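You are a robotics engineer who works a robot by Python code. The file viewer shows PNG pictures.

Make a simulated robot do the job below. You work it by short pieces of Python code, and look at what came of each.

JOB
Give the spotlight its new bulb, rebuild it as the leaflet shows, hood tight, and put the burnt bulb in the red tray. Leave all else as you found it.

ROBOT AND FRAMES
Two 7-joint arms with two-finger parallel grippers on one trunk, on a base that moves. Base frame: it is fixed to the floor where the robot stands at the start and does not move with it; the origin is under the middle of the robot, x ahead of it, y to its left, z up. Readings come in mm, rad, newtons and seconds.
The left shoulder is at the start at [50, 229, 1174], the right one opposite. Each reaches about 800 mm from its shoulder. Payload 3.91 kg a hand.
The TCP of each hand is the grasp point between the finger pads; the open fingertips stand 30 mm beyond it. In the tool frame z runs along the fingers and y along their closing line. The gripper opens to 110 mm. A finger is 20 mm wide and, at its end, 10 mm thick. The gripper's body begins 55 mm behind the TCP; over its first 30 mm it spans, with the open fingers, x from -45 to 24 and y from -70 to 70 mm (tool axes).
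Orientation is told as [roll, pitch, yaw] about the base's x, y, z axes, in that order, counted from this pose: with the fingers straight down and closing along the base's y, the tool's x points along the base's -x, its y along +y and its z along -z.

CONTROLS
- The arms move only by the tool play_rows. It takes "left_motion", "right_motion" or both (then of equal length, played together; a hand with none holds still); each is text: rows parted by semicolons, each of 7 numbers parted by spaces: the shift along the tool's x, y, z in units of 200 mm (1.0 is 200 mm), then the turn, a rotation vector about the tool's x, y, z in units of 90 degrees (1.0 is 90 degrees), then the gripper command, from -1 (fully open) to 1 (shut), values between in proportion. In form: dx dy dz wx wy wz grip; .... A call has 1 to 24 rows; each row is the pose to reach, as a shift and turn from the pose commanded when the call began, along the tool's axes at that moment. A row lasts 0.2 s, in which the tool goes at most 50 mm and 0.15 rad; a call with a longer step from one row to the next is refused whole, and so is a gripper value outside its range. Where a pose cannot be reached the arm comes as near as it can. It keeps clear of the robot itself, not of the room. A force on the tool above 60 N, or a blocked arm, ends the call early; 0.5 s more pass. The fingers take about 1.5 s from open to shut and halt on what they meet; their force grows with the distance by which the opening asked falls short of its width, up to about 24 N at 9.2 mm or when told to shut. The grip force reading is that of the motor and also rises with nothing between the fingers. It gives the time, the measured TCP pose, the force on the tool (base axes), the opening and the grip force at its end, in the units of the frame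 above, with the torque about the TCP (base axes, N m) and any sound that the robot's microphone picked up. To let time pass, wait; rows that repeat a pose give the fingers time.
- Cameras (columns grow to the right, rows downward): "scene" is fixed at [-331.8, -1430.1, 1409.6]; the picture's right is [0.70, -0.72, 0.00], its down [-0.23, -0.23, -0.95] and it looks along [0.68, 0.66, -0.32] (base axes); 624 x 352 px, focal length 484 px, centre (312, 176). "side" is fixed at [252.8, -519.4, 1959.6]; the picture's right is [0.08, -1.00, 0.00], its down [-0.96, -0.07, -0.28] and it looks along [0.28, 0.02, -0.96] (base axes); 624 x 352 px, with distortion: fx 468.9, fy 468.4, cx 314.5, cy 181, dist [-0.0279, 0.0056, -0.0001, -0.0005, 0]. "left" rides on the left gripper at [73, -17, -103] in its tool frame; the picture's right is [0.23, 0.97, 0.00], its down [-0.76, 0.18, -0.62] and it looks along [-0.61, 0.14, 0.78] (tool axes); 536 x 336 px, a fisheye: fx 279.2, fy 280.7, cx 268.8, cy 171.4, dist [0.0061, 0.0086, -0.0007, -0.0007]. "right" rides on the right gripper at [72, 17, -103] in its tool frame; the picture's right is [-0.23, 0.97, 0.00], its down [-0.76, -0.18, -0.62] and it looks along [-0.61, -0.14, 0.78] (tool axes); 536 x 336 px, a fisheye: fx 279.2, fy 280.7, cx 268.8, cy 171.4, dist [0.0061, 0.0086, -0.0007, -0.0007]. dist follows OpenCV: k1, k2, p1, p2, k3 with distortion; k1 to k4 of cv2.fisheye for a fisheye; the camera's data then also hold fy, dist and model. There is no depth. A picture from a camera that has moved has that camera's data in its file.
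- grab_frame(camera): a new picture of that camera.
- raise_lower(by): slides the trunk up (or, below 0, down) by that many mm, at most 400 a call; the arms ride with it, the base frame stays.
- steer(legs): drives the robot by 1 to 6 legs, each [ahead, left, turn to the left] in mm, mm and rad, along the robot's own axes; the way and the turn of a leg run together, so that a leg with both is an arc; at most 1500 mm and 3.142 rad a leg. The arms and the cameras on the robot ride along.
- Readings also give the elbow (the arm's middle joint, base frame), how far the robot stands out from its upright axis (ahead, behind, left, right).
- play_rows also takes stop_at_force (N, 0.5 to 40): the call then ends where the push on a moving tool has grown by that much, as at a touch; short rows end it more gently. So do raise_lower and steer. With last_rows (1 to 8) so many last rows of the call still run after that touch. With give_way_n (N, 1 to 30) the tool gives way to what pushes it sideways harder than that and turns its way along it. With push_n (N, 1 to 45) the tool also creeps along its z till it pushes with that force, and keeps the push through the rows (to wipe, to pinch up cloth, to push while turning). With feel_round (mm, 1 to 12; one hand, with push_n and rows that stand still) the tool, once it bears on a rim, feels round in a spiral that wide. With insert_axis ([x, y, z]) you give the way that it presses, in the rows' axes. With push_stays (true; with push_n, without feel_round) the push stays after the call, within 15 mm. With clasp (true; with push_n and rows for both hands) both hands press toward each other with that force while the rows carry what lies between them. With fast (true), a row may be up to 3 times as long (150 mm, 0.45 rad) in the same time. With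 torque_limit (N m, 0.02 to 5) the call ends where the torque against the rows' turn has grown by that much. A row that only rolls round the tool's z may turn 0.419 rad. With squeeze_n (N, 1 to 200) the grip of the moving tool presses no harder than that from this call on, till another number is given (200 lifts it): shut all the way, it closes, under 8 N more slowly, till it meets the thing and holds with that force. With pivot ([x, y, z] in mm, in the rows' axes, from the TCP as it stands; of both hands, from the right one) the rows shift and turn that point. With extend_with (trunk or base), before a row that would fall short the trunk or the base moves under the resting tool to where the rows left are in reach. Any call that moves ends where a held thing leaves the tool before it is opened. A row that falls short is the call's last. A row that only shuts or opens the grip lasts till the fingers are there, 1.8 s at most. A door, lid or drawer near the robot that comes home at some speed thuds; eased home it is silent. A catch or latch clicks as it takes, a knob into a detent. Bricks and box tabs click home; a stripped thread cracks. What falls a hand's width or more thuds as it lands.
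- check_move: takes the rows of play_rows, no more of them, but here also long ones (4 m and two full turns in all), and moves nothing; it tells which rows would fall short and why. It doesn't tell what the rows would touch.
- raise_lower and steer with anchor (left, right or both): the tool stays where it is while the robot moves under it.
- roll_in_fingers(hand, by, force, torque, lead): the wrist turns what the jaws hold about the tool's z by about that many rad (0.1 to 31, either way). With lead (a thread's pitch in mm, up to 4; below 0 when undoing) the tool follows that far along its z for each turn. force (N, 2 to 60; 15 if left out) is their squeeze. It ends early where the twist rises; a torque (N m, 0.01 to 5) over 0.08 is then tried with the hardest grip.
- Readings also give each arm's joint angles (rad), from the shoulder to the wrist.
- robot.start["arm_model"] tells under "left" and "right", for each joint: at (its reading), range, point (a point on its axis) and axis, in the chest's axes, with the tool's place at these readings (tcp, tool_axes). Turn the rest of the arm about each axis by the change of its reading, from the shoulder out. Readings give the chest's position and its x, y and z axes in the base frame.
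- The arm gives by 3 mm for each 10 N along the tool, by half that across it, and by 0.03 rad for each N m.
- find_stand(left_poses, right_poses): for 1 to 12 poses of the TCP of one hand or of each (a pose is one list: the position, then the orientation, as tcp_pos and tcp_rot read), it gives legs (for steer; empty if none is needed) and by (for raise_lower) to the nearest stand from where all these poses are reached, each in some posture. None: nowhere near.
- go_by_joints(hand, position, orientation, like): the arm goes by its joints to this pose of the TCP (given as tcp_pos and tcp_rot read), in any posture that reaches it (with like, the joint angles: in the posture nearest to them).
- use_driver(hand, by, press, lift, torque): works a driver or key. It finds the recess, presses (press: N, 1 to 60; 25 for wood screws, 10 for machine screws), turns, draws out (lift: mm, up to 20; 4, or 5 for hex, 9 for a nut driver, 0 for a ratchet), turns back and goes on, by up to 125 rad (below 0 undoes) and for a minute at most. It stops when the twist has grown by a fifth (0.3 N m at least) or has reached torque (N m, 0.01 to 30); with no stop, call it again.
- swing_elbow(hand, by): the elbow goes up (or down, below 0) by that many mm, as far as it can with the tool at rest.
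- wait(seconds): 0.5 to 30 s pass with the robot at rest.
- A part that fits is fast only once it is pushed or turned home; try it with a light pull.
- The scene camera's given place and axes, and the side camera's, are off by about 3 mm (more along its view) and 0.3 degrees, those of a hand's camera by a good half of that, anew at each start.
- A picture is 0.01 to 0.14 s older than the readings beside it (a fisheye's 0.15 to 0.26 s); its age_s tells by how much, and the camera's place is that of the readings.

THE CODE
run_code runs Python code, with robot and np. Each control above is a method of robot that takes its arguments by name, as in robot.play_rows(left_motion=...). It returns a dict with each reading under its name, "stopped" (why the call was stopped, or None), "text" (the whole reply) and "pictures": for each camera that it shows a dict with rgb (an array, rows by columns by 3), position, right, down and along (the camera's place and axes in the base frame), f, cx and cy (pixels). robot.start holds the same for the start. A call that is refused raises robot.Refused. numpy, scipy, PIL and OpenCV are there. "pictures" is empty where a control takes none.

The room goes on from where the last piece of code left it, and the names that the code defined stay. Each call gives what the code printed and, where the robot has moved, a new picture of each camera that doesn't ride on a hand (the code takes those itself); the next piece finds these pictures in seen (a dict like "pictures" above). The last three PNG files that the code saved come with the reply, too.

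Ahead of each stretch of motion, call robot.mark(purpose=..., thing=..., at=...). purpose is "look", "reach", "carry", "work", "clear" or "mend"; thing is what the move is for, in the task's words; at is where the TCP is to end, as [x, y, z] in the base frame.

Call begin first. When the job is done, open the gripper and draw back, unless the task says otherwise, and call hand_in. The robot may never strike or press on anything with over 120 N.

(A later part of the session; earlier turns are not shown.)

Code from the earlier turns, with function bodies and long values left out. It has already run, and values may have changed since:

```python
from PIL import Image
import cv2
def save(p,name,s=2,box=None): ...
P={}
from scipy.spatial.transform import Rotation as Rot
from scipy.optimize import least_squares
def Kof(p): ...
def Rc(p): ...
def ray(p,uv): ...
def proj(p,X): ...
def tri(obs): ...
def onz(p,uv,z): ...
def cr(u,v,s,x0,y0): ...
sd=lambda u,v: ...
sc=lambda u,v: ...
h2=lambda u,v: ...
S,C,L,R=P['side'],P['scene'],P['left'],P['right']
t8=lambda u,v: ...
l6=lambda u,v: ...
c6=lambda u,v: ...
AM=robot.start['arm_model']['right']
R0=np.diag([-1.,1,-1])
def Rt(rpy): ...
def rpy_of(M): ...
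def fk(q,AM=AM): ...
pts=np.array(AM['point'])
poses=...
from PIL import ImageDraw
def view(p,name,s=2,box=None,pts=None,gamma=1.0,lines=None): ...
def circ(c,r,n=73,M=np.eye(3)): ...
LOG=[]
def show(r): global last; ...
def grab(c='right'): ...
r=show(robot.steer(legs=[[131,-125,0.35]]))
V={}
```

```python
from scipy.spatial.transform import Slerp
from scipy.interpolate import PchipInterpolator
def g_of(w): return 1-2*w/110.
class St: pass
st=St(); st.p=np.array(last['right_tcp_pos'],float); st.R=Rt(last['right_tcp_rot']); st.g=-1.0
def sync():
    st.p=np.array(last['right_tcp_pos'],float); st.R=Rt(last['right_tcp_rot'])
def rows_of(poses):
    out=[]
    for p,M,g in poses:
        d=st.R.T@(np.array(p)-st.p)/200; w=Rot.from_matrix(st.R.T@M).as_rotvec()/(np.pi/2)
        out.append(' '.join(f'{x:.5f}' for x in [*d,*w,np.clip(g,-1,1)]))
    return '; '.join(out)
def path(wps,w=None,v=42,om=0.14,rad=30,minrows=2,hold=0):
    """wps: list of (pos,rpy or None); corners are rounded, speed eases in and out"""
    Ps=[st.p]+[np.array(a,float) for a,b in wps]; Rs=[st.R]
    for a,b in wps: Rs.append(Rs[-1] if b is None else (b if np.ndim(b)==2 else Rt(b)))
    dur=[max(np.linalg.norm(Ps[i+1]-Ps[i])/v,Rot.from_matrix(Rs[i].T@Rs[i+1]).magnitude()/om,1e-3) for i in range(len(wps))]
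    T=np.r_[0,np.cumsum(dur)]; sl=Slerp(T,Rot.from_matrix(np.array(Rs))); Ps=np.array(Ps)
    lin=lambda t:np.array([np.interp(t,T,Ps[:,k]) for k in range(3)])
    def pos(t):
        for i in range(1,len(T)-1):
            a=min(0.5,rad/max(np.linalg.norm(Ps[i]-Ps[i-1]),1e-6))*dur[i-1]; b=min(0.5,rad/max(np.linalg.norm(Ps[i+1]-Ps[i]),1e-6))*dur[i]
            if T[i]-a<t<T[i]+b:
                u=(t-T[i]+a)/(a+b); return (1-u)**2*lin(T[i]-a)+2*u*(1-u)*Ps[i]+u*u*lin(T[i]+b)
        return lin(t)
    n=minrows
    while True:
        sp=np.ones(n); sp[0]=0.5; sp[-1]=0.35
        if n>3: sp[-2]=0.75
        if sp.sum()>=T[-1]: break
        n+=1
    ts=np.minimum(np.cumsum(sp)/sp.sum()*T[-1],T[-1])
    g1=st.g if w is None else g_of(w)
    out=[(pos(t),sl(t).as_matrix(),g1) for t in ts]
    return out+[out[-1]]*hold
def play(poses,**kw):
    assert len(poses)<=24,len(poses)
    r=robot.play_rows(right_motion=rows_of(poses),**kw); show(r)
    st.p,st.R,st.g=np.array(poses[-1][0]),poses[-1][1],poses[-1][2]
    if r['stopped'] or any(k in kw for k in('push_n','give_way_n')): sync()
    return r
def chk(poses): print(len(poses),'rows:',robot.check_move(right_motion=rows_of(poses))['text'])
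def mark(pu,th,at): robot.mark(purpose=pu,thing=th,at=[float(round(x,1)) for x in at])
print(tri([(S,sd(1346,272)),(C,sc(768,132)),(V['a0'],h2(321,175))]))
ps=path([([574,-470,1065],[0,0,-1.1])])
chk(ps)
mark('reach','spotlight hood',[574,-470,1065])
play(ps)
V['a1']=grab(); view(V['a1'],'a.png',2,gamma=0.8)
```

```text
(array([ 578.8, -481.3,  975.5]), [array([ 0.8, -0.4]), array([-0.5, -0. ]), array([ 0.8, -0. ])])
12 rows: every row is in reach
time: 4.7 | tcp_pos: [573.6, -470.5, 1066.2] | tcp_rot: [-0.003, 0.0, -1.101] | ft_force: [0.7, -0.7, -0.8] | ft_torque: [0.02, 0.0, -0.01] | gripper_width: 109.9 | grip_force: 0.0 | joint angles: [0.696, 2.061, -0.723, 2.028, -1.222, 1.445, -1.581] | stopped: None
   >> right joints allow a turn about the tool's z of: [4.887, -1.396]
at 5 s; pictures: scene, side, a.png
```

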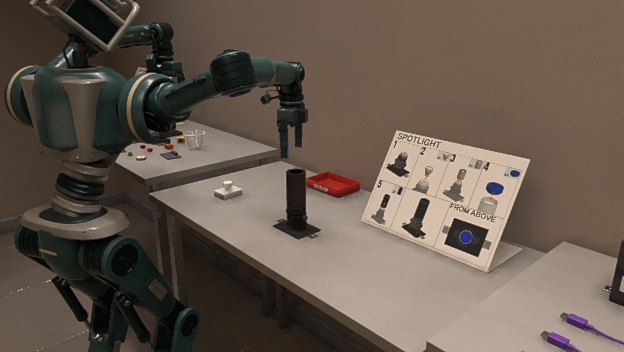

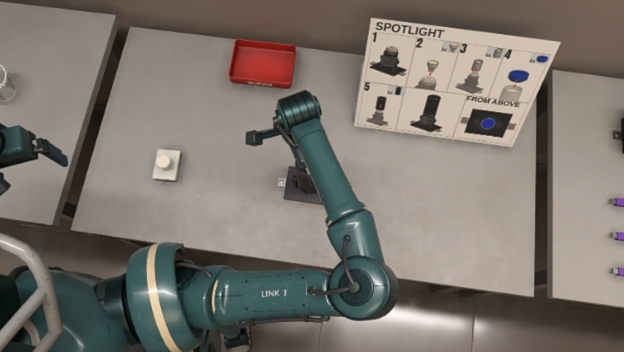

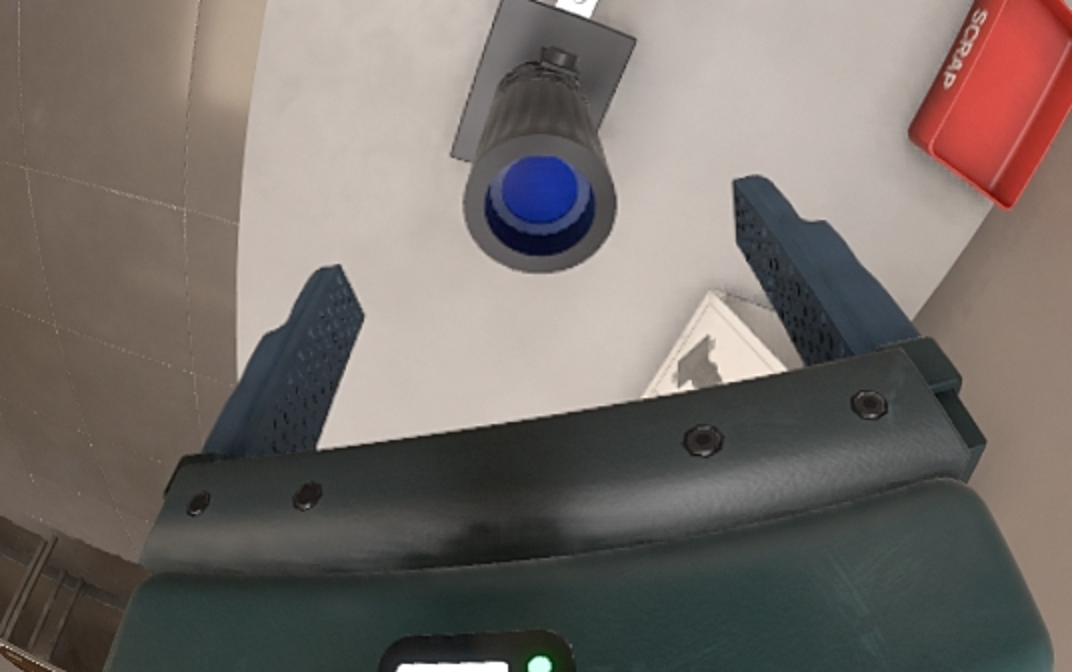

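```python
ps=path([([578,-482,1005],[0,0,-3.1])],w=90)
mark('reach','spotlight hood',[578,-482,1005])
play(ps)
V['a2']=grab(); view(V['a2'],'a.png',2,gamma=0.8)
def edge_circle(p,c,r,M=np.eye(3),span=4,n=90,arc=None,sign=0,chan=None,thr=4):
    """edge points near a projected circle; sign>0: brighter outside"""
    img=p['rgb'].astype(float); g=img.mean(2) if chan is None else img@np.array(chan,float)
    from scipy.ndimage import map_coordinates
    out=[]
    for t in np.linspace(0,2*np.pi,n,endpoint=False):
        e=M@np.array([np.cos(t),np.sin(t),0]); e2=M@np.array([np.cos(t+.01),np.sin(t+.01),0])
        a=proj(p,np.array(c)+r*e); tg=proj(p,np.array(c)+r*e2)-a; nn=np.array([tg[1],-tg[0]]); nn/=np.linalg.norm(nn)
        if nn@(proj(p,np.array(c)+(r+1)*e)-a)<0: nn=-nn
        if arc is not None and not arc(nn): continue
        s=np.arange(-span,span+.01,0.1); q=a+s[:,None]*nn
        if q[:,0].min()<1 or q[:,1].min()<1 or q[:,0].max()>g.shape[1]-2 or q[:,1].max()>g.shape[0]-2: continue
        v=map_coordinates(g,[q[:,1],q[:,0]],order=3); d=(v[10:]-v[:-10])
        dd=np.abs(d) if sign==0 else d*sign; i=dd.argmax()
        if dd[i]<thr or i==0 or i==len(dd)-1: continue
        out.append(q[i+5])
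    return np.array(out)
def fit_circle_z(p,uv,z):
    X=[]
    for q in uv:
        o,d=ray(p,q); X.append((o+d*(z-o[2])/d[2])[:2])
    X=np.array(X); f=lambda a:np.hypot(*(X-a[:2]).T)-a[2]
    s=least_squares(f,[*X.mean(0),20],loss='soft_l1',f_scale=0.2); return s.x.round(2),round(float(np.median(np.abs(s.fun))),2),len(X)
for k in V:
    p=V[k]; M=Rt(p['rot']); print(k,(M.T@(p['position']-p['tcp'])).round(2),(M.T@Rc(p)).round(4).tolist())
```

```text
time: 8.2 | tcp_pos: [577.5, -483.2, 1004.6] | tcp_rot: [-0.003, -0.002, -3.101] | ft_force: [-0.4, -1.8, 0.5] | ft_torque: [0.02, -0.02, -0.01] | gripper_width: 90.0 | grip_force: 0.0 | joint angles: [0.414, 2.135, -0.778, 2.021, -1.194, 1.114, 0.342] | stopped: None
   >> right joints allow a turn about the tool's z of: [3.142, -3.316]
a0 [  72.2    15.95 -102.6 ] [[-0.2274, -0.7609, -0.6077], [0.9738, -0.1781, -0.1413], [-0.0007, -0.6239, 0.7815]]
a1 [  72.66   17.18 -102.35] [[-0.2261, -0.7616, -0.6073], [0.9741, -0.1759, -0.1421], [0.0014, -0.6237, 0.7816]]
a2 [  74.12   15.32 -103.89] [[-0.2266, -0.7612, -0.6076], [0.974, -0.1782, -0.1399], [-0.0018, -0.6235, 0.7818]]
at 8 s; pictures: scene, side, a.png
```

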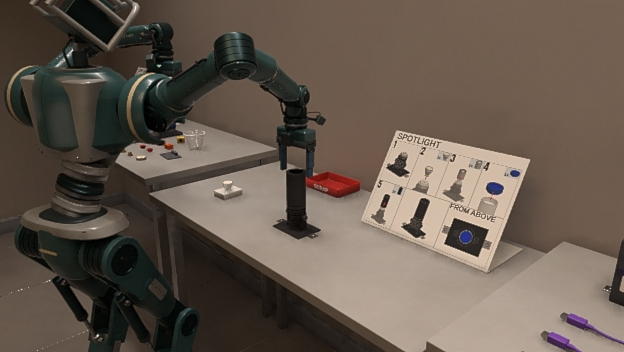

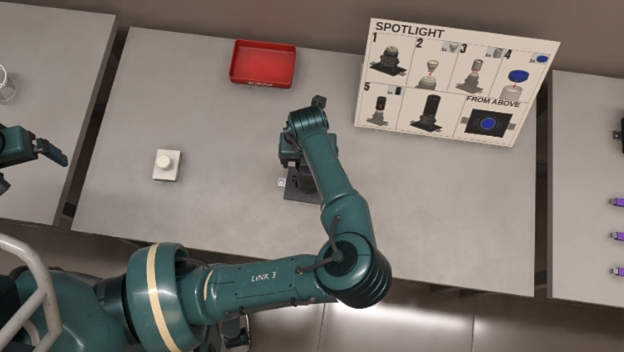

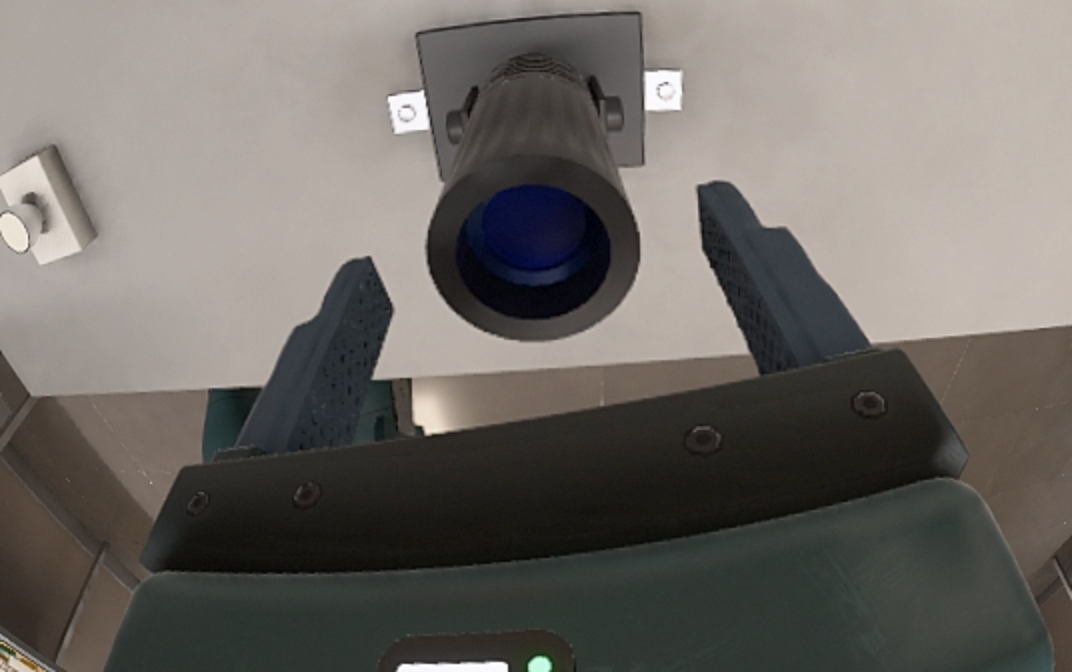

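```python
for i in range(3):
    r=robot.grab_frame(camera='right'); print([k for k in r.keys()],r['pictures']['right']['position'],r['pictures']['right']['along'])
V['a0']['cmd']=(np.array([542.3,-373.3,1133.0]),Rt([0,0,0.349]))
V['a1']['cmd']=(np.array([574,-470,1065.]),Rt([0,0,-1.1]))
V['a2']['cmd']=(np.array([578,-482,1005.]),Rt([0,0,-3.1]))
E={}
for k,c0 in [('a0',h2(321,175)),('a1',h2(540,205)),('a2',h2(533,255))]:
    p=V[k]; c=onz(p,c0,975)
    up=proj(p,c+[0,0,10])-proj(p,c); up/=np.linalg.norm(up)
    uv=edge_circle(p,c,28.5,arc=lambda n:n@up>0.0,sign=1,span=5)
    f=fit_circle_z(p,uv,975); c=np.array([*f[0][:2],975])
    uv2=edge_circle(p,c,20.5,sign=1,span=3,chan=[.5,.5,0])
    E[k]=(uv,uv2)
    for z in (972,975,978): print(k,z,fit_circle_z(p,uv,z),fit_circle_z(p,uv2,z))
view(V['a2'],'a.png',6,(180,0,360,180),gamma=0.6)
view(V['a0'],'b.png',8,(125,5,260,120),gamma=0.6)
view(V['a1'],'c.png',7,(215,0,330,140),gamma=0.6)
```

```text
['stopped', 'text', 'taken', 'pictures'] [ 652.4 -495.8 1108.3] [-0.6145  0.1173 -0.7801]
['stopped', 'text', 'taken', 'pictures'] [ 652.4 -495.8 1108.3] [-0.6145  0.1173 -0.7801]
['stopped', 'text', 'taken', 'pictures'] [ 652.4 -495.8 1108.3] [-0.6145  0.1173 -0.7801]
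a0 972 (array([ 582.4 , -484.89,   29.43]), 0.13, 46) (array([ 582.45, -484.93,   21.16]), 0.12, 86)
a0 975 (array([ 581.11, -483.73,   29.09]), 0.13, 46) (array([ 581.16, -483.77,   20.92]), 0.12, 86)
a0 978 (array([ 579.82, -482.57,   28.76]), 0.12, 46) (array([ 579.87, -482.61,   20.68]), 0.12, 86)
a1 972 (array([ 577.64, -485.92,   29.74]), 0.1, 47) (array([ 577.71, -486.16,   21.25]), 0.14, 82)
a1 975 (array([ 577.32, -484.57,   29.29]), 0.1, 47) (array([ 577.39, -484.81,   20.93]), 0.13, 82)
a1 978 (array([ 576.99, -483.22,   28.83]), 0.09, 47) (array([ 577.06, -483.46,   20.6 ]), 0.13, 82)
a2 972 (array([ 575.73, -479.58,   30.24]), 0.07, 47) (array([ 575.78, -479.58,   21.84]), 0.08, 90)
a2 975 (array([ 577.42, -479.94,   29.57]), 0.07, 47) (array([ 577.46, -479.94,   21.36]), 0.08, 90)
a2 978 (array([ 579.1 , -480.3 ,   28.91]), 0.07, 47) (array([ 579.15, -480.29,   20.88]), 0.08, 90)
at 8 s; pictures: a.png, b.png, c.png
```

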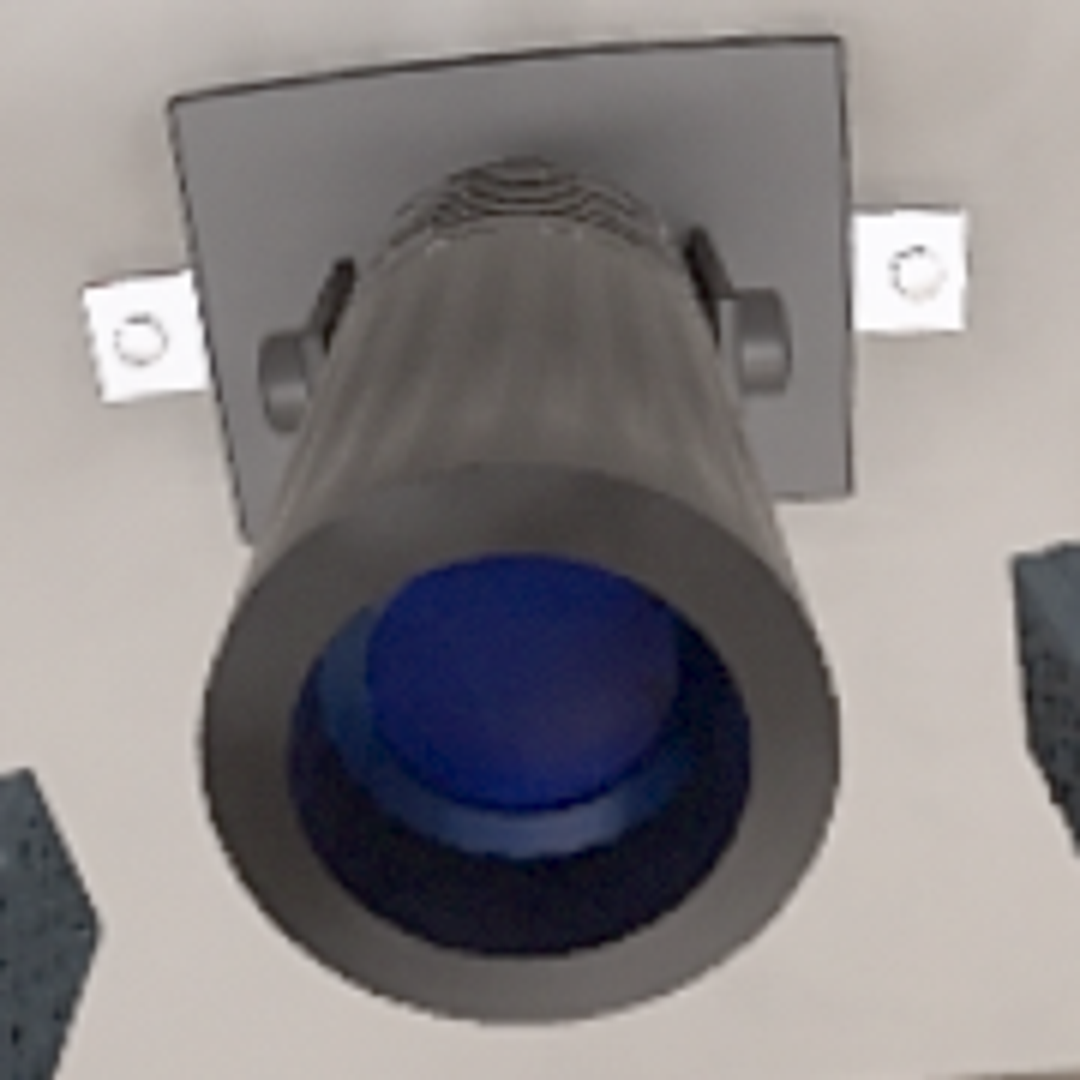

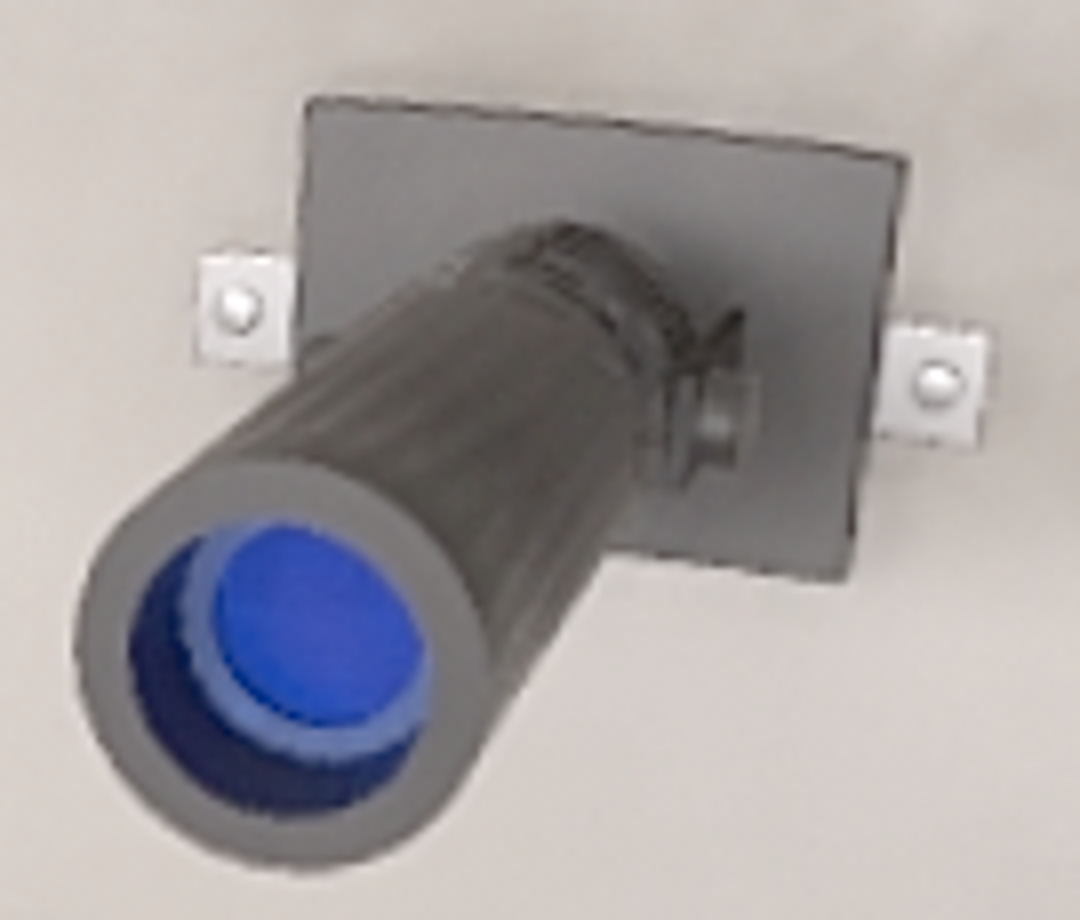

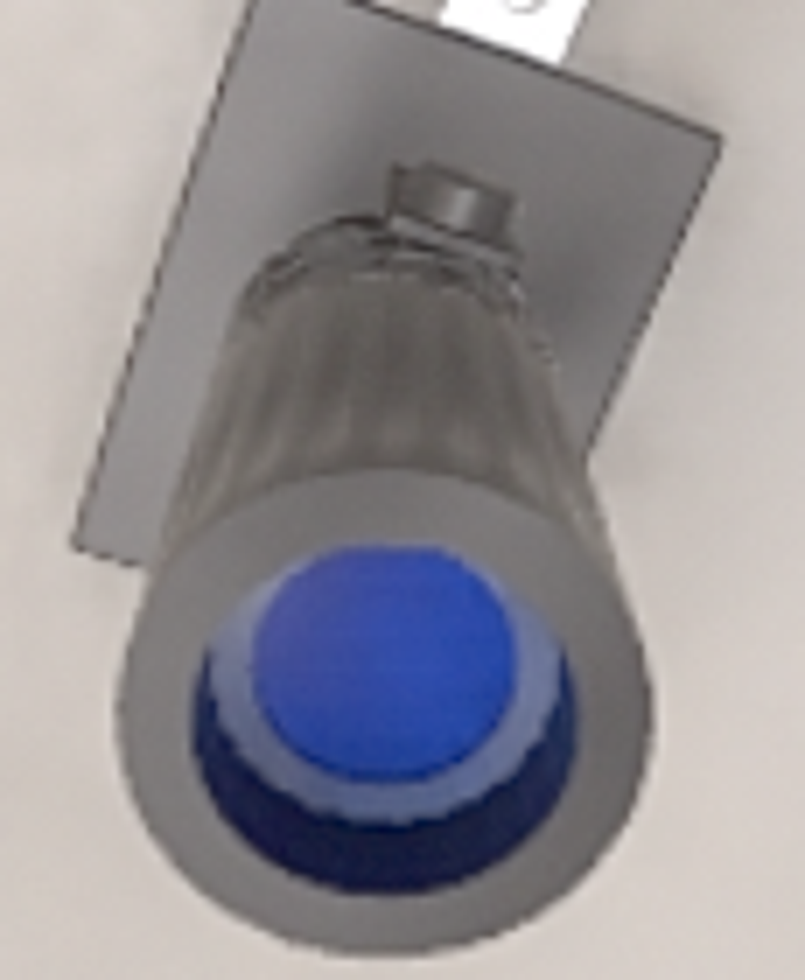

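```python
V['s']=dict(P['right']); V['s']['tcp']=np.array(robot.start['right_tcp_pos']);V['s']['rot']=np.array(robot.start['right_tcp_rot']);V['s']['cmd']=(V['s']['tcp'],Rt(V['s']['rot']))
t_nom=np.array([72.4,16.8,-102.9]); M_nom=Rot.from_matrix([ (Rt(V[k]['rot']).T@Rc(V[k])) for k in V]).mean().as_matrix()
def tool_prior(p,usecmd=True):
    Rs=[Rt(p['rot']),Rc(p)@M_nom.T]
    M=Rot.from_matrix(Rs).mean().as_matrix()
    ps=[p['tcp'],p['position']-M@t_nom]
    if usecmd and 'cmd' in p: ps.append(p['cmd'][0])
    return np.mean(ps,0),M
def mkcam(p,pos,M):
    q=dict(p); q['position']=pos; q['right'],q['down'],q['along']=M.T; return q
a2=lambda u,v:cr(u,v,6,180,0); a0=lambda u,v:cr(u,v,8,125,5); a1=lambda u,v:cr(u,v,7,215,0); s8=lambda u,v:cr(u,v,8,210,150)
OBS={'scrL':[('a2',a2(141,339)),('a0',a0(938,383)),('S',sd(1132,416)),('C',sc(655,523))],
'scrR':[('a2',a2(917,273)),('a0',a0(238,309)),('S',sd(1577,476)),('C',sc(908,645))],
'FL':[('a2',a2(169,107)),('a0',a0(848,582)),('a1',a1(723,141))],
'FR':[('a2',a2(843,42)),('S',sd(1558,340)),('C',sc(968,598))],
'NL':[('a2',a2(243,545)),('a0',a0(910,160)),('a1',a1(70,548)),('S',sd(1150,550)),('C',sc(583,566)),('s',s8(606,129))],
'NR':[('a2',a2(853,494)),('a0',a0(305,98)),('S',sd(1521,600)),('C',sc(790,667)),('s',s8(137,192))],
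'bulb':[('S',sd(186,250)),('C',sc(221,216)),('a0',h2(840.5,203.5)),('a2',h2(14.5,233))]}
X0={'scrL':[579,-411,800],'scrR':[574,-555,800],'FL':[625,-425,801],'FR':[619,-544,801],'NL':[534,-421,801],'NR':[526,-540,801],'bulb':[598,-116,848]}
vk=['s','a0','a1','a2']; pk=list(OBS)
def cams_of(x):
    mt=t_nom+x[:3]; mM=Rot.from_rotvec(x[3:6]).as_matrix()@M_nom; cs={};i=6; tools={}
    for k in vk:
        p0,M0=tool_prior(V[k]); M=Rot.from_rotvec(x[i+3:i+6]).as_matrix()@M0; pp=p0+x[i:i+3]; i+=6
        cs[k]=mkcam(V[k],pp+M@mt,M@mM); tools[k]=(pp,M)
    for k,p in (('S',S),('C',C)):
        cs[k]=mkcam(p,p['position']+x[i:i+3],Rot.from_rotvec(x[i+3:i+6]).as_matrix()@Rc(p)); i+=6
    return cs,i,mt,mM,tools
def cres(cam,uv,c,r):
    out=[]
    for q in uv:
        o,d=ray(cam,q); t=(c[2]-o[2])/d[2]; out.append((np.hypot(*((o+d*t)[:2]-c[:2]))-r)/t*cam['f'])
    return np.array(out)
def res(x):
    cs,i,mt,mM,_=cams_of(x); o=[x[:3]/1.5,x[3:6]/0.003]
    for j in range(len(vk)): o+=[x[6+6*j:9+6*j]/0.5,x[9+6*j:12+6*j]/0.0015]
    j=6+6*len(vk); o+=[x[j:j+3]/3,x[j+3:j+6]/.005,x[j+6:j+9]/3,x[j+9:j+12]/.005]
    for k in pk:
        X=x[i:i+3]; i+=3
        for c,uv in OBS[k]: o.append((proj(cs[c],X)-uv)/0.4)
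    c=x[i:i+3]
    for k in E: o+=[cres(cs[k],E[k][0][::6],c,x[i+3])/0.3,cres(cs[k],E[k][1][::9],c,x[i+4])/0.3]
    o+=[(proj(cs['S'],c)-sd(1346,272))/.4,(proj(cs['C'],c)-sc(768,132))/.4]
    return np.concatenate(o)
x0=np.r_[np.zeros(6+6*len(vk)+12),np.concatenate([X0[k] for k in pk]),578,-482,976,29,21]
sol=least_squares(res,x0,x_scale='jac'); x=sol.x
CS,i,mt,mM,tools=cams_of(x); sig=np.sqrt(np.diag(np.linalg.inv(sol.jac.T@sol.jac)))
print('cost',sol.cost,len(sol.fun),'mount',x[:6].round(4),sig[:6].round(4))
for k in pk: print(k,x[i:i+3].round(1)); i+=3
print('hood',x[i:].round(2),sig[i:].round(2))
HT=x[i:i+3].copy()
for k in tools: print(k,tools[k][0].round(1),rpy_of(tools[k][1]).round(4))
```

```text
cost 12192.744759203713 158 mount [-12.4857  -8.3781   6.8774  -0.0431   0.0581   0.0279] [5.0920e-01 4.5750e-01 1.4083e+00 1.2000e-03 1.4000e-03 2.1000e-03]
scrL [ 582.  -411.8  761. ]
scrR [ 566.7 -563.2  770.4]
FL [ 632.4 -419.2  737.4]
FR [ 615.  -555.4  774.9]
NL [ 530.8 -444.4  778.2]
NR [ 521.9 -546.7  769.3]
bulb [611.6 -95.6 795.9]
hood [ 574.09 -478.56  966.94   27.97   20.18] [0.34 0.35 1.59 0.14 0.1 ]
s [ 279.2 -397.1 1134.9] [-0.0143 -0.0086 -0.0095]
a0 [ 543.  -370.5 1128. ] [-0.0191 -0.0094  0.3555]
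a1 [ 572.4 -468.  1070.5] [ 0.0221  0.0541 -1.1249]
a2 [ 577.5 -483.3 1002.9] [ 0.0169 -0.0216 -3.0822]
at 8 s; pictures: none, as the robot has not moved
```

```python
OBS['NL']=[o for o in OBS['NL'] if o[0]!='a1']; OBS['NR'].append(('a1',a1(70,548)))
sol=least_squares(res,x0,x_scale='jac'); x=sol.x
CS,i,mt,mM,tools=cams_of(x); sig=np.sqrt(np.diag(np.linalg.inv(sol.jac.T@sol.jac)))
print('cost',sol.cost,len(sol.fun),'mount',x[:6].round(4),sig[:6].round(4))
PT={}
for k in pk: PT[k]=x[i:i+3].copy(); print(k,x[i:i+3].round(1),[(c,(proj(CS[c],PT[k])-uv).round(1).tolist()) for c,uv in OBS[k]]); i+=3
print('hood',x[i:].round(2),sig[i:].round(2))
HT=x[i:i+3].copy()
for k in tools: print(k,tools[k][0].round(1),rpy_of(tools[k][1]).round(4))
def toolcam(p): return mkcam(p,mt,mM)
tc=toolcam(V['a2'])
view(tc,'a.png',5,(110,70,440,240),gamma=0.6,lines=[[[10,s*45,-40],[10,s*45,30],[-10,s*45,30],[-10,s*45,-40]] for s in (1,-1)]+[[[0,s*45,-40],[0,s*45,30]] for s in (1,-1)])
```

```text
cost 106.62772567548797 158 mount [ 1.1764  0.5642  1.4066 -0.0033 -0.0034 -0.0018] [5.5430e-01 4.8710e-01 1.4227e+00 1.3000e-03 1.6000e-03 2.1000e-03]
scrL [ 584.4 -409.5  796.8] [('a2', [0.0, 0.2]), ('a0', [0.2, 0.3]), ('S', [0.4, -0.1]), ('C', [0.1, 0.3])]
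scrR [ 572.6 -553.6  800.4] [('a2', [-0.0, -0.5]), ('a0', [-0.2, -0.6]), ('S', [0.1, -0.1]), ('C', [-0.6, -0.4])]
FL [ 627.4 -426.9  801.1] [('a2', [-0.3, -0.5]), ('a0', [-1.4, 0.5]), ('a1', [-0.8, -1.1])]
FR [ 616.6 -544.9  800.6] [('a2', [-0.1, -0.1]), ('S', [0.1, 0.4]), ('C', [0.2, -0.2])]
NL [ 539.2 -418.3  797.6] [('a2', [0.3, -0.0]), ('a0', [0.3, 0.1]), ('S', [-0.0, 0.1]), ('C', [-0.1, -0.1]), ('s', [-0.0, 0.1])]
NR [ 529.7 -537.3  800.2] [('a2', [0.1, -0.2]), ('a0', [0.4, -0.3]), ('S', [-0.2, 0.3]), ('C', [-0.6, -0.1]), ('s', [-0.1, 0.2]), ('a1', [0.3, 0.5])]
bulb [ 607.8 -106.4  837.8] [('S', [-0.5, -0.3]), ('C', [0.5, 1.0]), ('a0', [0.1, 1.5]), ('a2', [1.3, 0.8])]
hood [ 578.95 -481.8   976.23   28.8    20.75] [0.35 0.35 1.64 0.14 0.1 ]
s [ 277.4 -392.9 1133.5] [-0.0002  0.0006 -0.0017]
a0 [ 542.  -374.2 1133.6] [ 3.000e-04 -2.200e-03  3.423e-01]
a1 [ 574.5 -469.7 1065.5] [-0.0039  0.0014 -1.0993]
a2 [ 577.7 -482.1 1004.2] [-4.0000e-04 -1.8000e-03 -3.0958e+00]
at 8 s; pictures: a.png
```

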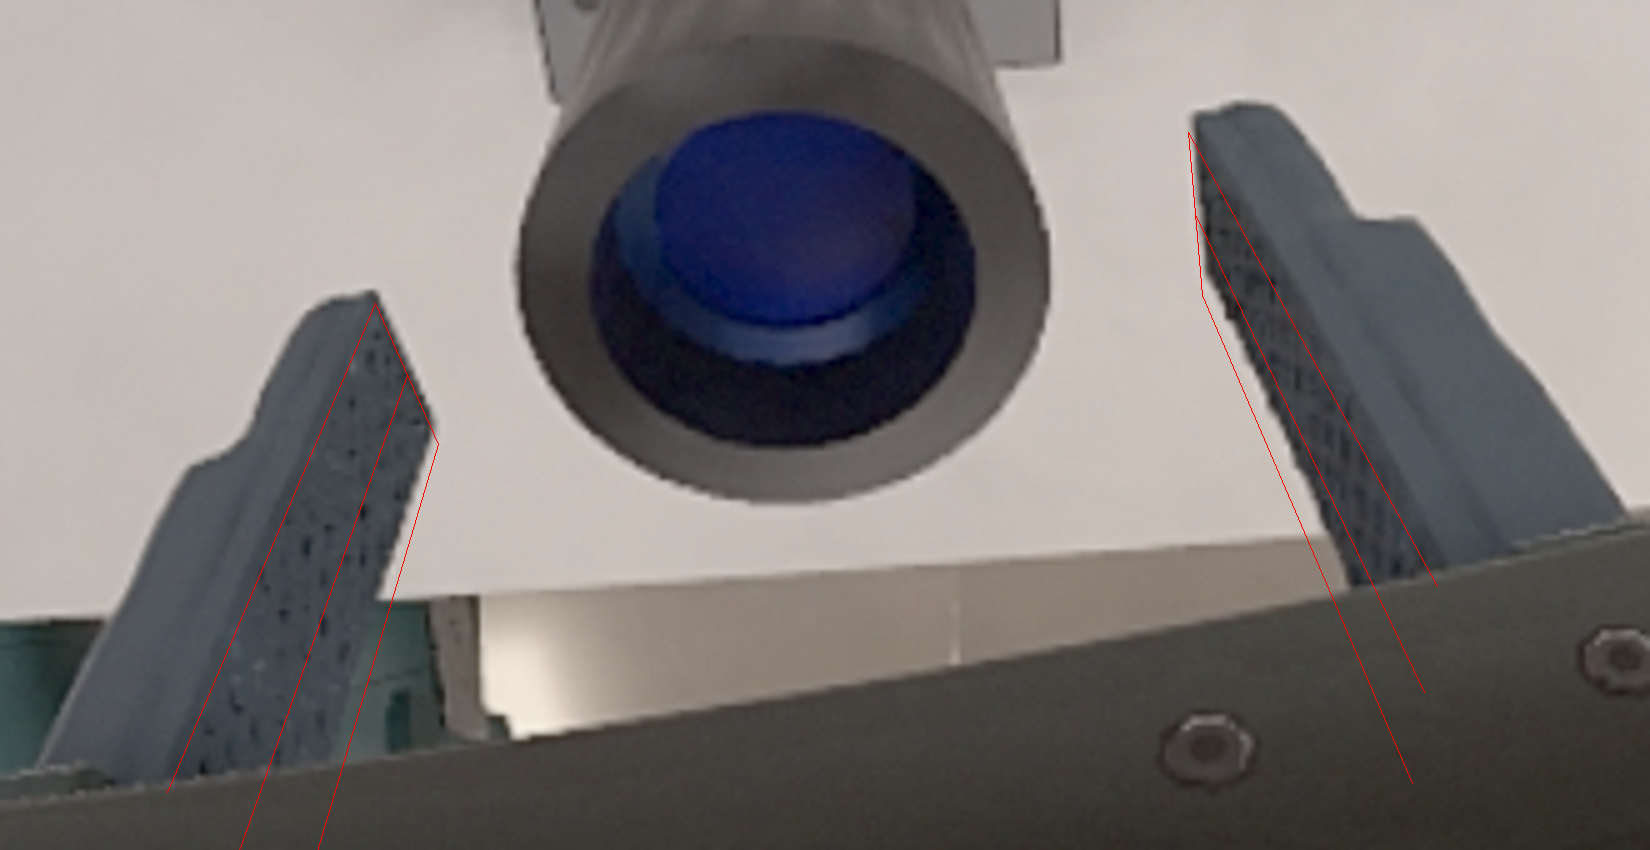

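```python
def tiles(items,name,half=10,s=12,cols=6,gamma=0.8):
    n=len(items); W=2*half*s; im=Image.new('RGB',(cols*(W+4),((n+cols-1)//cols)*(W+4)),(0,0,0))
    for i,(p,uv,lab) in enumerate(items):
        a=(255*(p['rgb']/255.)**gamma).astype(np.uint8)
        A=np.array([[s,0,W/2-0.5-s*uv[0]],[0,s,W/2-0.5-s*uv[1]]],float)
        t=Image.fromarray(cv2.warpAffine(a,A,(W,W),flags=cv2.INTER_CUBIC)); d=ImageDraw.Draw(t)
        d.ellipse((W/2-2,W/2-2,W/2+2,W/2+2),fill=(0,255,0)); d.text((3,3),lab,fill=(255,255,0))
        im.paste(t,((i%cols)*(W+4),(i//cols)*(W+4)))
    im.save(name)
f5=lambda u,v:cr(u,v,5,110,70)
FING=[('a2',[10,-45,30],f5(375,291)),('a2',[-10,-45,30],f5(437,428)),('a2',[10,45,30],f5(1192,114)),('a2',[-10,45,30],f5(1206,272)),
('a1',[10,-55,30],h2(340,264)),('a1',[-10,-55,30],h2(365,316)),('a1',[10,55,30],h2(733,180)),('a1',[-10,55,30],h2(736,241))]
OBS2={'tabNL':[('s',h2(1035,151)),('a0',h2(1042,69)),('a2',h2(35,397)),('S',np.array([70.5,229.5])),('C',np.array([148.7,193.3]))],
'tabNR':[('s',h2(49,303)),('S',np.array([534,296.]))],
'leafBL':[('a0',h2(291,270)),('a1',h2(711,290)),('S',l6(54,723)),('C',c6(66,604))],
'blkNL':[('a0',h2(870,158)),('a2',h2(41,265)),('S',sd(101,387)),('C',sc(111,287))],
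'blkNR':[('a0',h2(813,139)),('a2',h2(79,250)),('S',sd(284,399)),('C',sc(192,321))]}
img=lambda k:{'S':S,'C':C}.get(k) or V[k]
tiles([(V[k],uv,k+str(X)) for k,X,uv in FING]+[(img(c),uv,k+' '+c) for k in OBS2 for c,uv in OBS2[k]]+[(img(c),uv,'bulb '+c) for c,uv in OBS['bulb']],'a.png',half=12,s=9,cols=7)
```

```text
at 8 s; pictures: a.png
```

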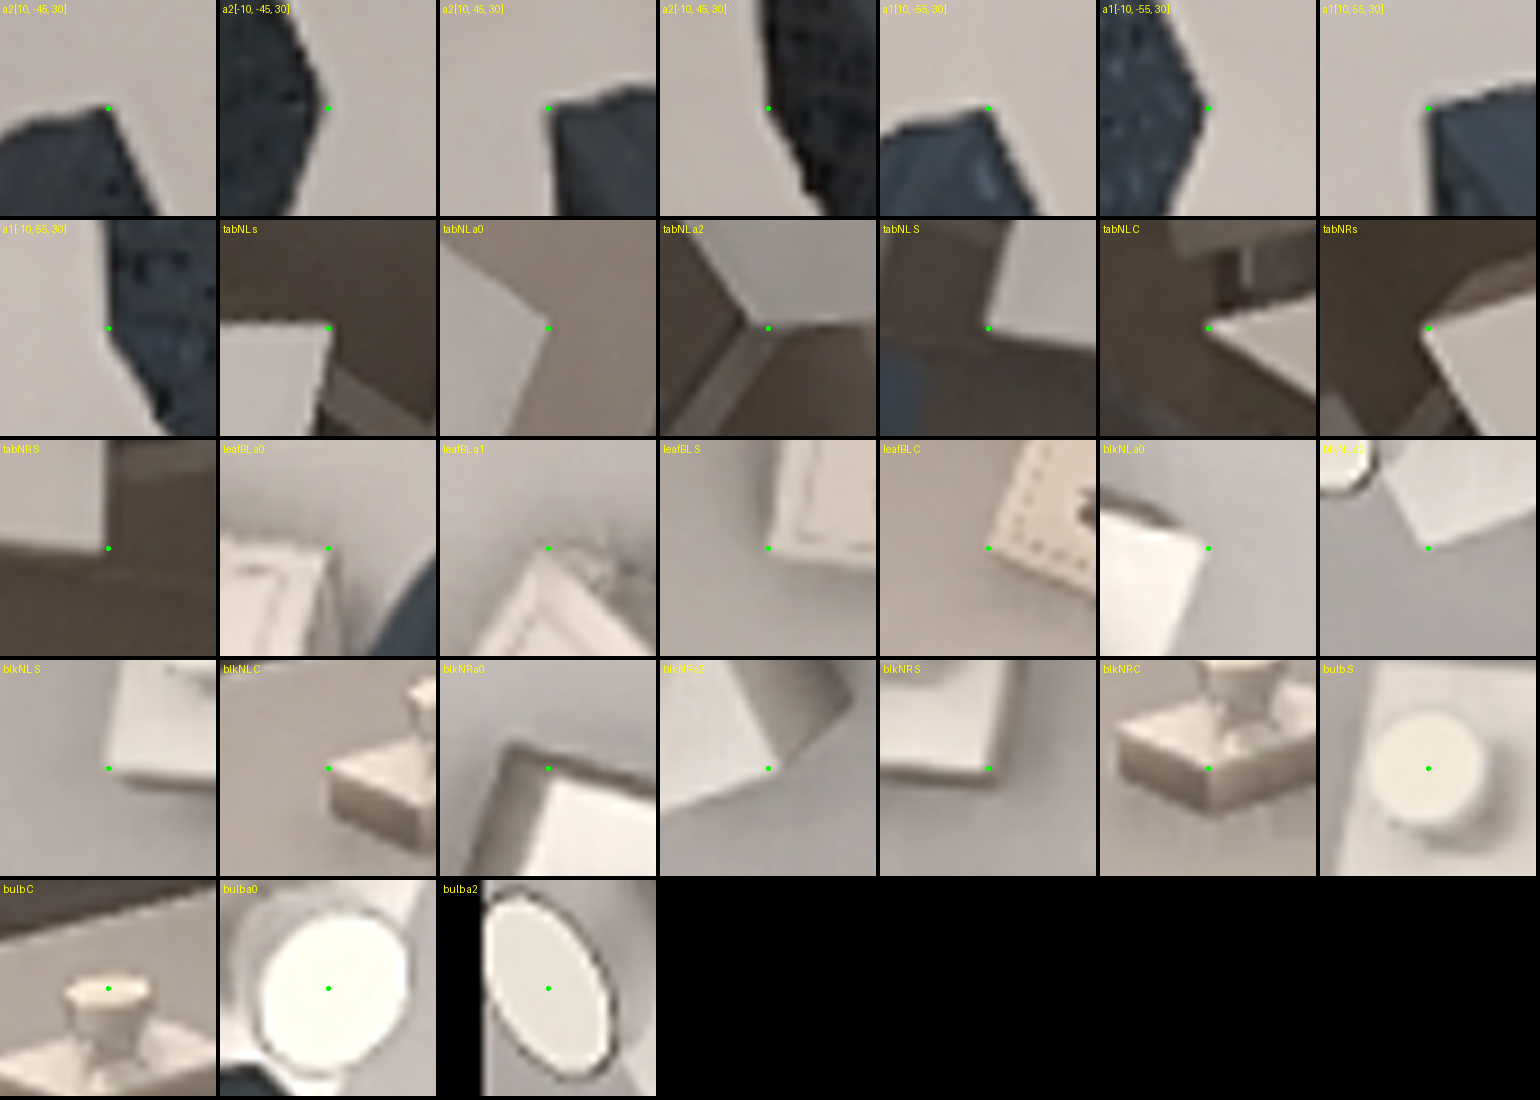

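```python
def adj(D,k,c,d):
    D[k]=[(cc,uv+np.array(d) if cc==c else uv) for cc,uv in D[k]]
adj(OBS2,'tabNL','s',(.7,-.5));adj(OBS2,'tabNL','a0',(.3,-.8));adj(OBS2,'tabNL','a2',(-1.7,0));adj(OBS2,'tabNL','S',(-.3,.3))
adj(OBS2,'tabNR','s',(-.8,0));adj(OBS2,'tabNR','S',(-.3,.7));adj(OBS2,'blkNL','a0',(0,-.5));adj(OBS2,'blkNR','a0',(0,.9));adj(OBS2,'blkNR','a2',(1.3,.3))
adj(OBS,'bulb','a0',(.5,.5));adj(OBS,'bulb','C',(0,.3));adj(OBS,'bulb','a2',(-.1,-.4))
OBS.update(OBS2); pk=list(OBS)
X0.update({'tabNL':[415,107,797],'tabNR':[341,-1047,797],'leafBL':[755,-586,798],'blkNL':[560,-85,818],'blkNR':[560,-145,818]})
def solveBA(intr=True,fing=True):
    def cams2(x):
        cs,i,mt,mM,tools=cams_of(x); e=x[-6:]
        for k in vk:
            c=cs[k]; c['f']=c['f']*(1+e[0]); c['fy']=c['fy']*(1+e[0]+e[1]); c['cx']+=e[2]; c['cy']+=e[3]; c['dist']=np.array(c['dist'])+[e[4],0,0,0]
        return cs,i,mt,mM,tools
    def res(x):
        cs,i,mt,mM,_=cams2(x); o=[x[:3]/1.5,x[3:6]/0.003]
        o.append(x[-6:]/(np.array([.02,.005,3,3,.01,1.5]) if intr else np.array([1e-5,1e-5,1e-3,1e-3,1e-5,1.5])))
        for j in range(len(vk)): o+=[x[6+6*j:9+6*j]/0.7,x[9+6*j:12+6*j]/ROTS]
        j=6+6*len(vk); o+=[x[j:j+3]/3,x[j+3:j+6]/.005,x[j+6:j+9]/3,x[j+9:j+12]/.005]
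        for k in pk:
            X=x[i:i+3]; i+=3
            for c,uv in OBS[k]: o.append((proj(cs[c],X)-uv)/0.4)
        c=x[i:i+3]
        for k in E: o+=[cres(cs[k],E[k][0][::6],c,x[i+3])/0.3,cres(cs[k],E[k][1][::9],c,x[i+4])/0.3]
        o+=[(proj(cs['S'],c)-sd(1346,272))/.4,(proj(cs['C'],c)-sc(768,132))/.4]
        tcam=mkcam(cs['a2'],mt,mM)
        for k,X,uv in FING: o.append((proj(tcam,np.array(X)+[0,0,x[-1]])-uv)/(0.7 if fing else 1e3))
        return np.concatenate(o)
    x0=np.r_[np.zeros(6+6*len(vk)+12),np.concatenate([X0[k] for k in pk]),578,-482,976,29,21,np.zeros(6)]
    sol=least_squares(res,x0,x_scale='jac'); x=sol.x
    CS,i,mt,mM,tools=cams2(x); sig=np.sqrt(np.diag(np.linalg.inv(sol.jac.T@sol.jac)))
    print('--- cost',sol.cost.round(1),len(sol.fun),'mount',x[:6].round(4),'intr',x[-6:].round(4),sig[-6:].round(4))
    PT={}
    for k in pk: PT[k]=x[i:i+3].copy(); i+=3
    print({k:v.round(1).tolist() for k,v in PT.items()})
    print('hood',x[i:i+5].round(2),sig[i:i+5].round(2))
    for k in tools: print(k,tools[k][0].round(1),rpy_of(tools[k][1]).round(4))
    tcam=mkcam(CS['a2'],mt,mM); print([(proj(tcam,np.array(X)+[0,0,x[-1]])-uv).round(1).tolist() for k,X,uv in FING])
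    return CS,mt,mM,tools,PT,x[i:i+5],tcam
np.set_printoptions(suppress=True,linewidth=200)
ROTS=0.002
A1=solveBA(False,True);A2=solveBA(True,False);A3=solveBA(True,True)
```

```text
--- cost 151.0 218 mount [-0.7485  0.0598  0.5245 -0.0038 -0.0017 -0.0004] intr [ 0.     -0.     -0.     -0.      0.      0.2645] [0.     0.     0.001  0.001  0.     1.0425]
{'scrL': [583.9, -410.3, 800.1], 'scrR': [572.4, -553.8, 802.4], 'FL': [626.6, -427.3, 804.6], 'FR': [616.4, -544.8, 802.9], 'NL': [539.0, -419.2, 800.3], 'NR': [529.5, -537.7, 801.8], 'bulb': [607.2, -109.5, 841.5], 'tabNL': [423.8, 119.5, 788.5], 'tabNR': [337.0, -1046.7, 793.6], 'leafBL': [748.1, -589.7, 804.6], 'blkNL': [567.9, -78.3, 812.6], 'blkNR': [566.6, -139.7, 814.9]}
hood [ 578.71 -481.97  978.49   28.51   20.54] [0.43 0.45 1.23 0.12 0.08]
s [ 277.5 -392.5 1133.7] [-0.0001  0.0002 -0.007 ]
a0 [ 541.5 -374.5 1133.5] [-0.0009 -0.0023  0.3371]
a1 [ 574.3 -469.2 1065.3] [-0.0039  0.0032 -1.0953]
a2 [ 578.4 -482.5 1004.3] [ 0.0006 -0.0018 -3.0879]
[[0.2, -1.1], [0.5, -0.0], [-0.4, -0.2], [-0.3, 1.0], [-0.2, -0.8], [0.6, 0.8], [-0.4, -0.4], [-0.2, 1.9]]
--- cost 124.3 218 mount [ 0.3643  0.0742  0.6673  0.0001  0.0015 -0.0011] intr [-0.0039 -0.0047 -1.6368 -1.0296  0.0099  0.    ] [0.0039 0.002  0.8892 0.953  0.003  1.5   ]
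{'scrL': [584.2, -409.7, 798.5], 'scrR': [573.1, -553.6, 801.6], 'FL': [627.2, -426.6, 802.1], 'FR': [617.2, -544.6, 802.2], 'NL': [539.1, -418.6, 799.0], 'NR': [530.0, -537.6, 800.9], 'bulb': [605.9, -108.6, 840.3], 'tabNL': [422.3, 118.0, 787.7], 'tabNR': [340.3, -1048.5, 790.8], 'leafBL': [749.6, -588.8, 804.4], 'blkNL': [566.4, -77.8, 811.8], 'blkNR': [565.5, -138.9, 813.9]}
hood [ 579.02 -481.6   978.27   28.65   20.64] [0.46 0.48 1.86 0.15 0.11]
s [ 277.2 -392.7 1133.7] [-0.0001  0.001  -0.0078]
a0 [ 542.1 -374.3 1133.5] [-0.0011 -0.0031  0.3394]
a1 [ 574.7 -469.9 1065.3] [-0.0039  0.0028 -1.095 ]
a2 [ 577.7 -481.9 1004.2] [ 0.0001 -0.0012 -3.0911]
[[0.4, 0.6], [0.6, 1.3], [-0.8, 2.4], [-0.9, 3.2], [-0.1, 0.7], [0.6, 2.1], [-0.8, 2.2], [-0.8, 4.2]]
--- cost 136.4 218 mount [-1.1372 -0.297   0.8399 -0.0016  0.0014  0.0014] intr [-0.0062 -0.0055 -1.3998 -1.0611  0.0107 -0.1287] [0.0037 0.002  0.8662 0.9409 0.003  1.0595]
{'scrL': [584.2, -410.0, 799.7], 'scrR': [572.7, -553.7, 802.7], 'FL': [627.1, -427.0, 803.4], 'FR': [616.8, -544.7, 803.4], 'NL': [539.2, -418.8, 800.2], 'NR': [529.7, -537.5, 802.1], 'bulb': [606.7, -109.1, 841.2], 'tabNL': [423.8, 118.1, 788.7], 'tabNR': [339.0, -1047.7, 791.4], 'leafBL': [748.9, -589.3, 805.5], 'blkNL': [567.3, -78.2, 812.7], 'blkNR': [566.2, -139.3, 814.9]}
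hood [ 578.85 -481.64  979.62   28.46   20.51] [0.43 0.47 1.34 0.12 0.09]
s [ 277.1 -392.5 1133.6] [ 0.0001  0.0013 -0.0071]
a0 [ 541.8 -374.7 1133.4] [-0.0011 -0.0029  0.3396]
a1 [ 574.5 -469.3 1065.2] [-0.0044  0.0031 -1.095 ]
a2 [ 578.3 -482.2 1004.6] [-0.0002 -0.0009 -3.0908]
[[0.2, -1.1], [0.5, -0.2], [-0.3, -0.1], [-0.3, 1.0], [-0.3, -0.9], [0.6, 0.6], [-0.3, -0.2], [-0.1, 1.9]]
at 8 s; pictures: none, as the robot has not moved
```

```python
ROTS=0.009
A1=solveBA(False,True);A2=solveBA(False,False);A3=solveBA(True,True)
```

```text
--- cost 72.6 218 mount [-0.6445  0.3032  0.119  -0.0024 -0.0022 -0.0002] intr [-0.     -0.     -0.     -0.     -0.     -0.1519] [0.     0.     0.001  0.001  0.     1.0464]
{'scrL': [584.0, -410.4, 801.7], 'scrR': [573.8, -554.0, 802.1], 'FL': [626.4, -426.6, 805.2], 'FR': [618.0, -544.4, 802.5], 'NL': [539.3, -419.7, 801.8], 'NR': [530.7, -538.4, 802.2], 'bulb': [604.3, -113.4, 846.5], 'tabNL': [421.6, 111.4, 794.7], 'tabNR': [338.9, -1047.5, 794.3], 'leafBL': [751.0, -588.7, 802.9], 'blkNL': [565.1, -82.7, 817.8], 'blkNR': [564.4, -143.1, 819.5]}
hood [ 578.95 -482.    979.18   28.54   20.56] [0.48 0.53 1.28 0.13 0.09]
s [ 277.4 -392.2 1133.2] [-0.0006 -0.0028 -0.008 ]
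a0 [ 541.3 -374.6 1133.4] [-0.0011 -0.0026  0.3409]
a1 [ 574.3 -469.5 1065.5] [-0.0031  0.0048 -1.0736]
a2 [ 578.7 -482.6 1004.8] [ 0.0007  0.0019 -3.0746]
[[0.3, -1.1], [0.5, -0.1], [-0.5, -0.2], [-0.4, 1.0], [-0.2, -0.9], [0.6, 0.8], [-0.4, -0.3], [-0.2, 2.0]]
--- cost 57.8 218 mount [ 0.7803  1.0428  0.1995 -0.0008 -0.0009 -0.0037] intr [-0. -0. -0. -0. -0.  0.] [0.    0.    0.001 0.001 0.    1.5  ]
{'scrL': [584.4, -410.3, 800.3], 'scrR': [574.3, -554.3, 800.9], 'FL': [626.9, -426.4, 803.7], 'FR': [618.6, -544.6, 801.3], 'NL': [539.6, -419.6, 800.6], 'NR': [531.1, -538.7, 801.1], 'bulb': [604.3, -112.4, 845.3], 'tabNL': [420.9, 112.0, 793.5], 'tabNR': [339.0, -1048.5, 794.5], 'leafBL': [752.1, -588.9, 802.2], 'blkNL': [565.0, -82.0, 816.7], 'blkNR': [564.3, -142.4, 818.3]}
hood [ 579.23 -482.08  977.67   28.78   20.74] [0.5  0.54 1.71 0.15 0.11]
s [ 277.5 -392.3 1133.1] [-0.0007 -0.0059 -0.0109]
a0 [ 541.8 -374.1 1133.5] [-0.0019 -0.0065  0.3386]
a1 [ 574.3 -470.3 1065.7] [-0.0019  0.0004 -1.0755]
a2 [ 578.1 -482.1 1004.6] [ 0.0023 -0.0009 -3.0765]
[[0.0, 1.2], [0.2, 2.0], [-1.5, 3.0], [-1.6, 3.9], [-0.3, 1.3], [0.3, 2.7], [-1.5, 2.9], [-1.4, 4.9]]
--- cost 68.0 218 mount [-0.5019 -0.4734  0.6704 -0.0013 -0.0006  0.0016] intr [-0.0035 -0.0039 -1.9409 -1.3695  0.0005 -0.3808] [0.0039 0.0021 1.1958 1.1815 0.0031 1.0698]
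{'scrL': [584.0, -410.1, 802.5], 'scrR': [573.9, -553.8, 802.9], 'FL': [626.6, -426.2, 805.3], 'FR': [618.2, -544.2, 803.4], 'NL': [539.2, -419.4, 802.9], 'NR': [530.8, -538.1, 803.1], 'bulb': [603.9, -113.3, 848.4], 'tabNL': [420.8, 110.6, 798.2], 'tabNR': [338.9, -1047.0, 796.4], 'leafBL': [751.6, -588.3, 804.0], 'blkNL': [564.7, -82.8, 820.0], 'blkNR': [564.0, -143.0, 821.4]}
hood [ 578.93 -481.65  980.28   28.46   20.51] [0.49 0.55 1.38 0.13 0.09]
s [ 277.5 -392.2 1133. ] [-0.003 -0.    -0.01 ]
a0 [ 541.4 -374.7 1133.2] [-0.0038 -0.0019  0.3405]
a1 [ 574.5 -469.5 1065.5] [-0.0065  0.0067 -1.074 ]
a2 [ 578.3 -482.4 1005.2] [-0.0028  0.0047 -3.0758]
[[0.2, -1.2], [0.5, -0.2], [-0.3, -0.1], [-0.4, 1.0], [-0.3, -0.9], [0.5, 0.6], [-0.3, -0.2], [-0.2, 1.9]]
at 8 s; pictures: none, as the robot has not moved
```

```python
TC=A1[6]; mt,mM=A1[1],A1[2]
def tcam(p):
    q=dict(TC); q['rgb']=p['rgb']; return q
def wcam(p,dyaw=0):
    pp,M=tool_prior(p); M=Rot.from_rotvec([0,0,dyaw]).as_matrix()@M; q=mkcam(TC,pp+M@mt,M@mM); q['rgb']=p['rgb']; return q
def snap(k):
    V[k]=grab(); V[k]['cmd']=(st.p.copy(),st.R.copy()); return V[k]
def grip(w=None,n=1,**kw):
    g=1.0 if w is None else g_of(w)
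    return play([(st.p,st.R,g)]*n,**kw)
AX=np.array([578.7,-481.7])
mark('reach','spotlight hood',[*AX,966])
play(path([([*AX,966],[0,0,-4.7])],w=74))
p=snap('h0'); view(p,'a.png',2,gamma=0.7)
t=tcam(p)
uv=edge_circle(t,[0,0,-13],28.5,arc=lambda n:n[1]>-0.3 and n[1]<0.6,sign=1,span=6)
uv2=edge_circle(t,[0,0,-13],20.5,sign=1,span=6,chan=[.5,.5,0])
for z in (-11,-13,-15): print(z,fit_circle_z(t,uv,z),fit_circle_z(t,uv2,z))
view(t,'b.png',4,(160,20,380,230),gamma=0.6,lines=[circ([0,0,-13],28.5),circ([0,0,-13],20.5)])
```

```text
time: 11.3 | tcp_pos: [578.8, -483.3, 966.3] | tcp_rot: [0.002, -0.001, 1.588] | ft_force: [-0.6, -0.9, -0.1] | ft_torque: [-0.02, 0.0, 0.01] | gripper_width: 73.8 | grip_force: 0.1 | joint angles: [0.106, 2.217, -0.74, 2.019, -1.089, 0.834, 1.876] | stopped: None
   >> right joints allow a turn about the tool's z of: [1.571, -4.887]
-11 (array([-1.2 , -0.06, 29.42]), 0.33, 21) (array([-2.41, -0.  , 20.91]), 0.12, 85)
-13 (array([ 0.4 ,  0.31, 28.78]), 0.32, 21) (array([-0.8 ,  0.37, 20.45]), 0.12, 85)
-15 (array([ 2.  ,  0.68, 28.14]), 0.31, 21) (array([ 0.82,  0.74, 20.  ]), 0.12, 85)
at 11 s; pictures: scene, side, a.png, b.png
```

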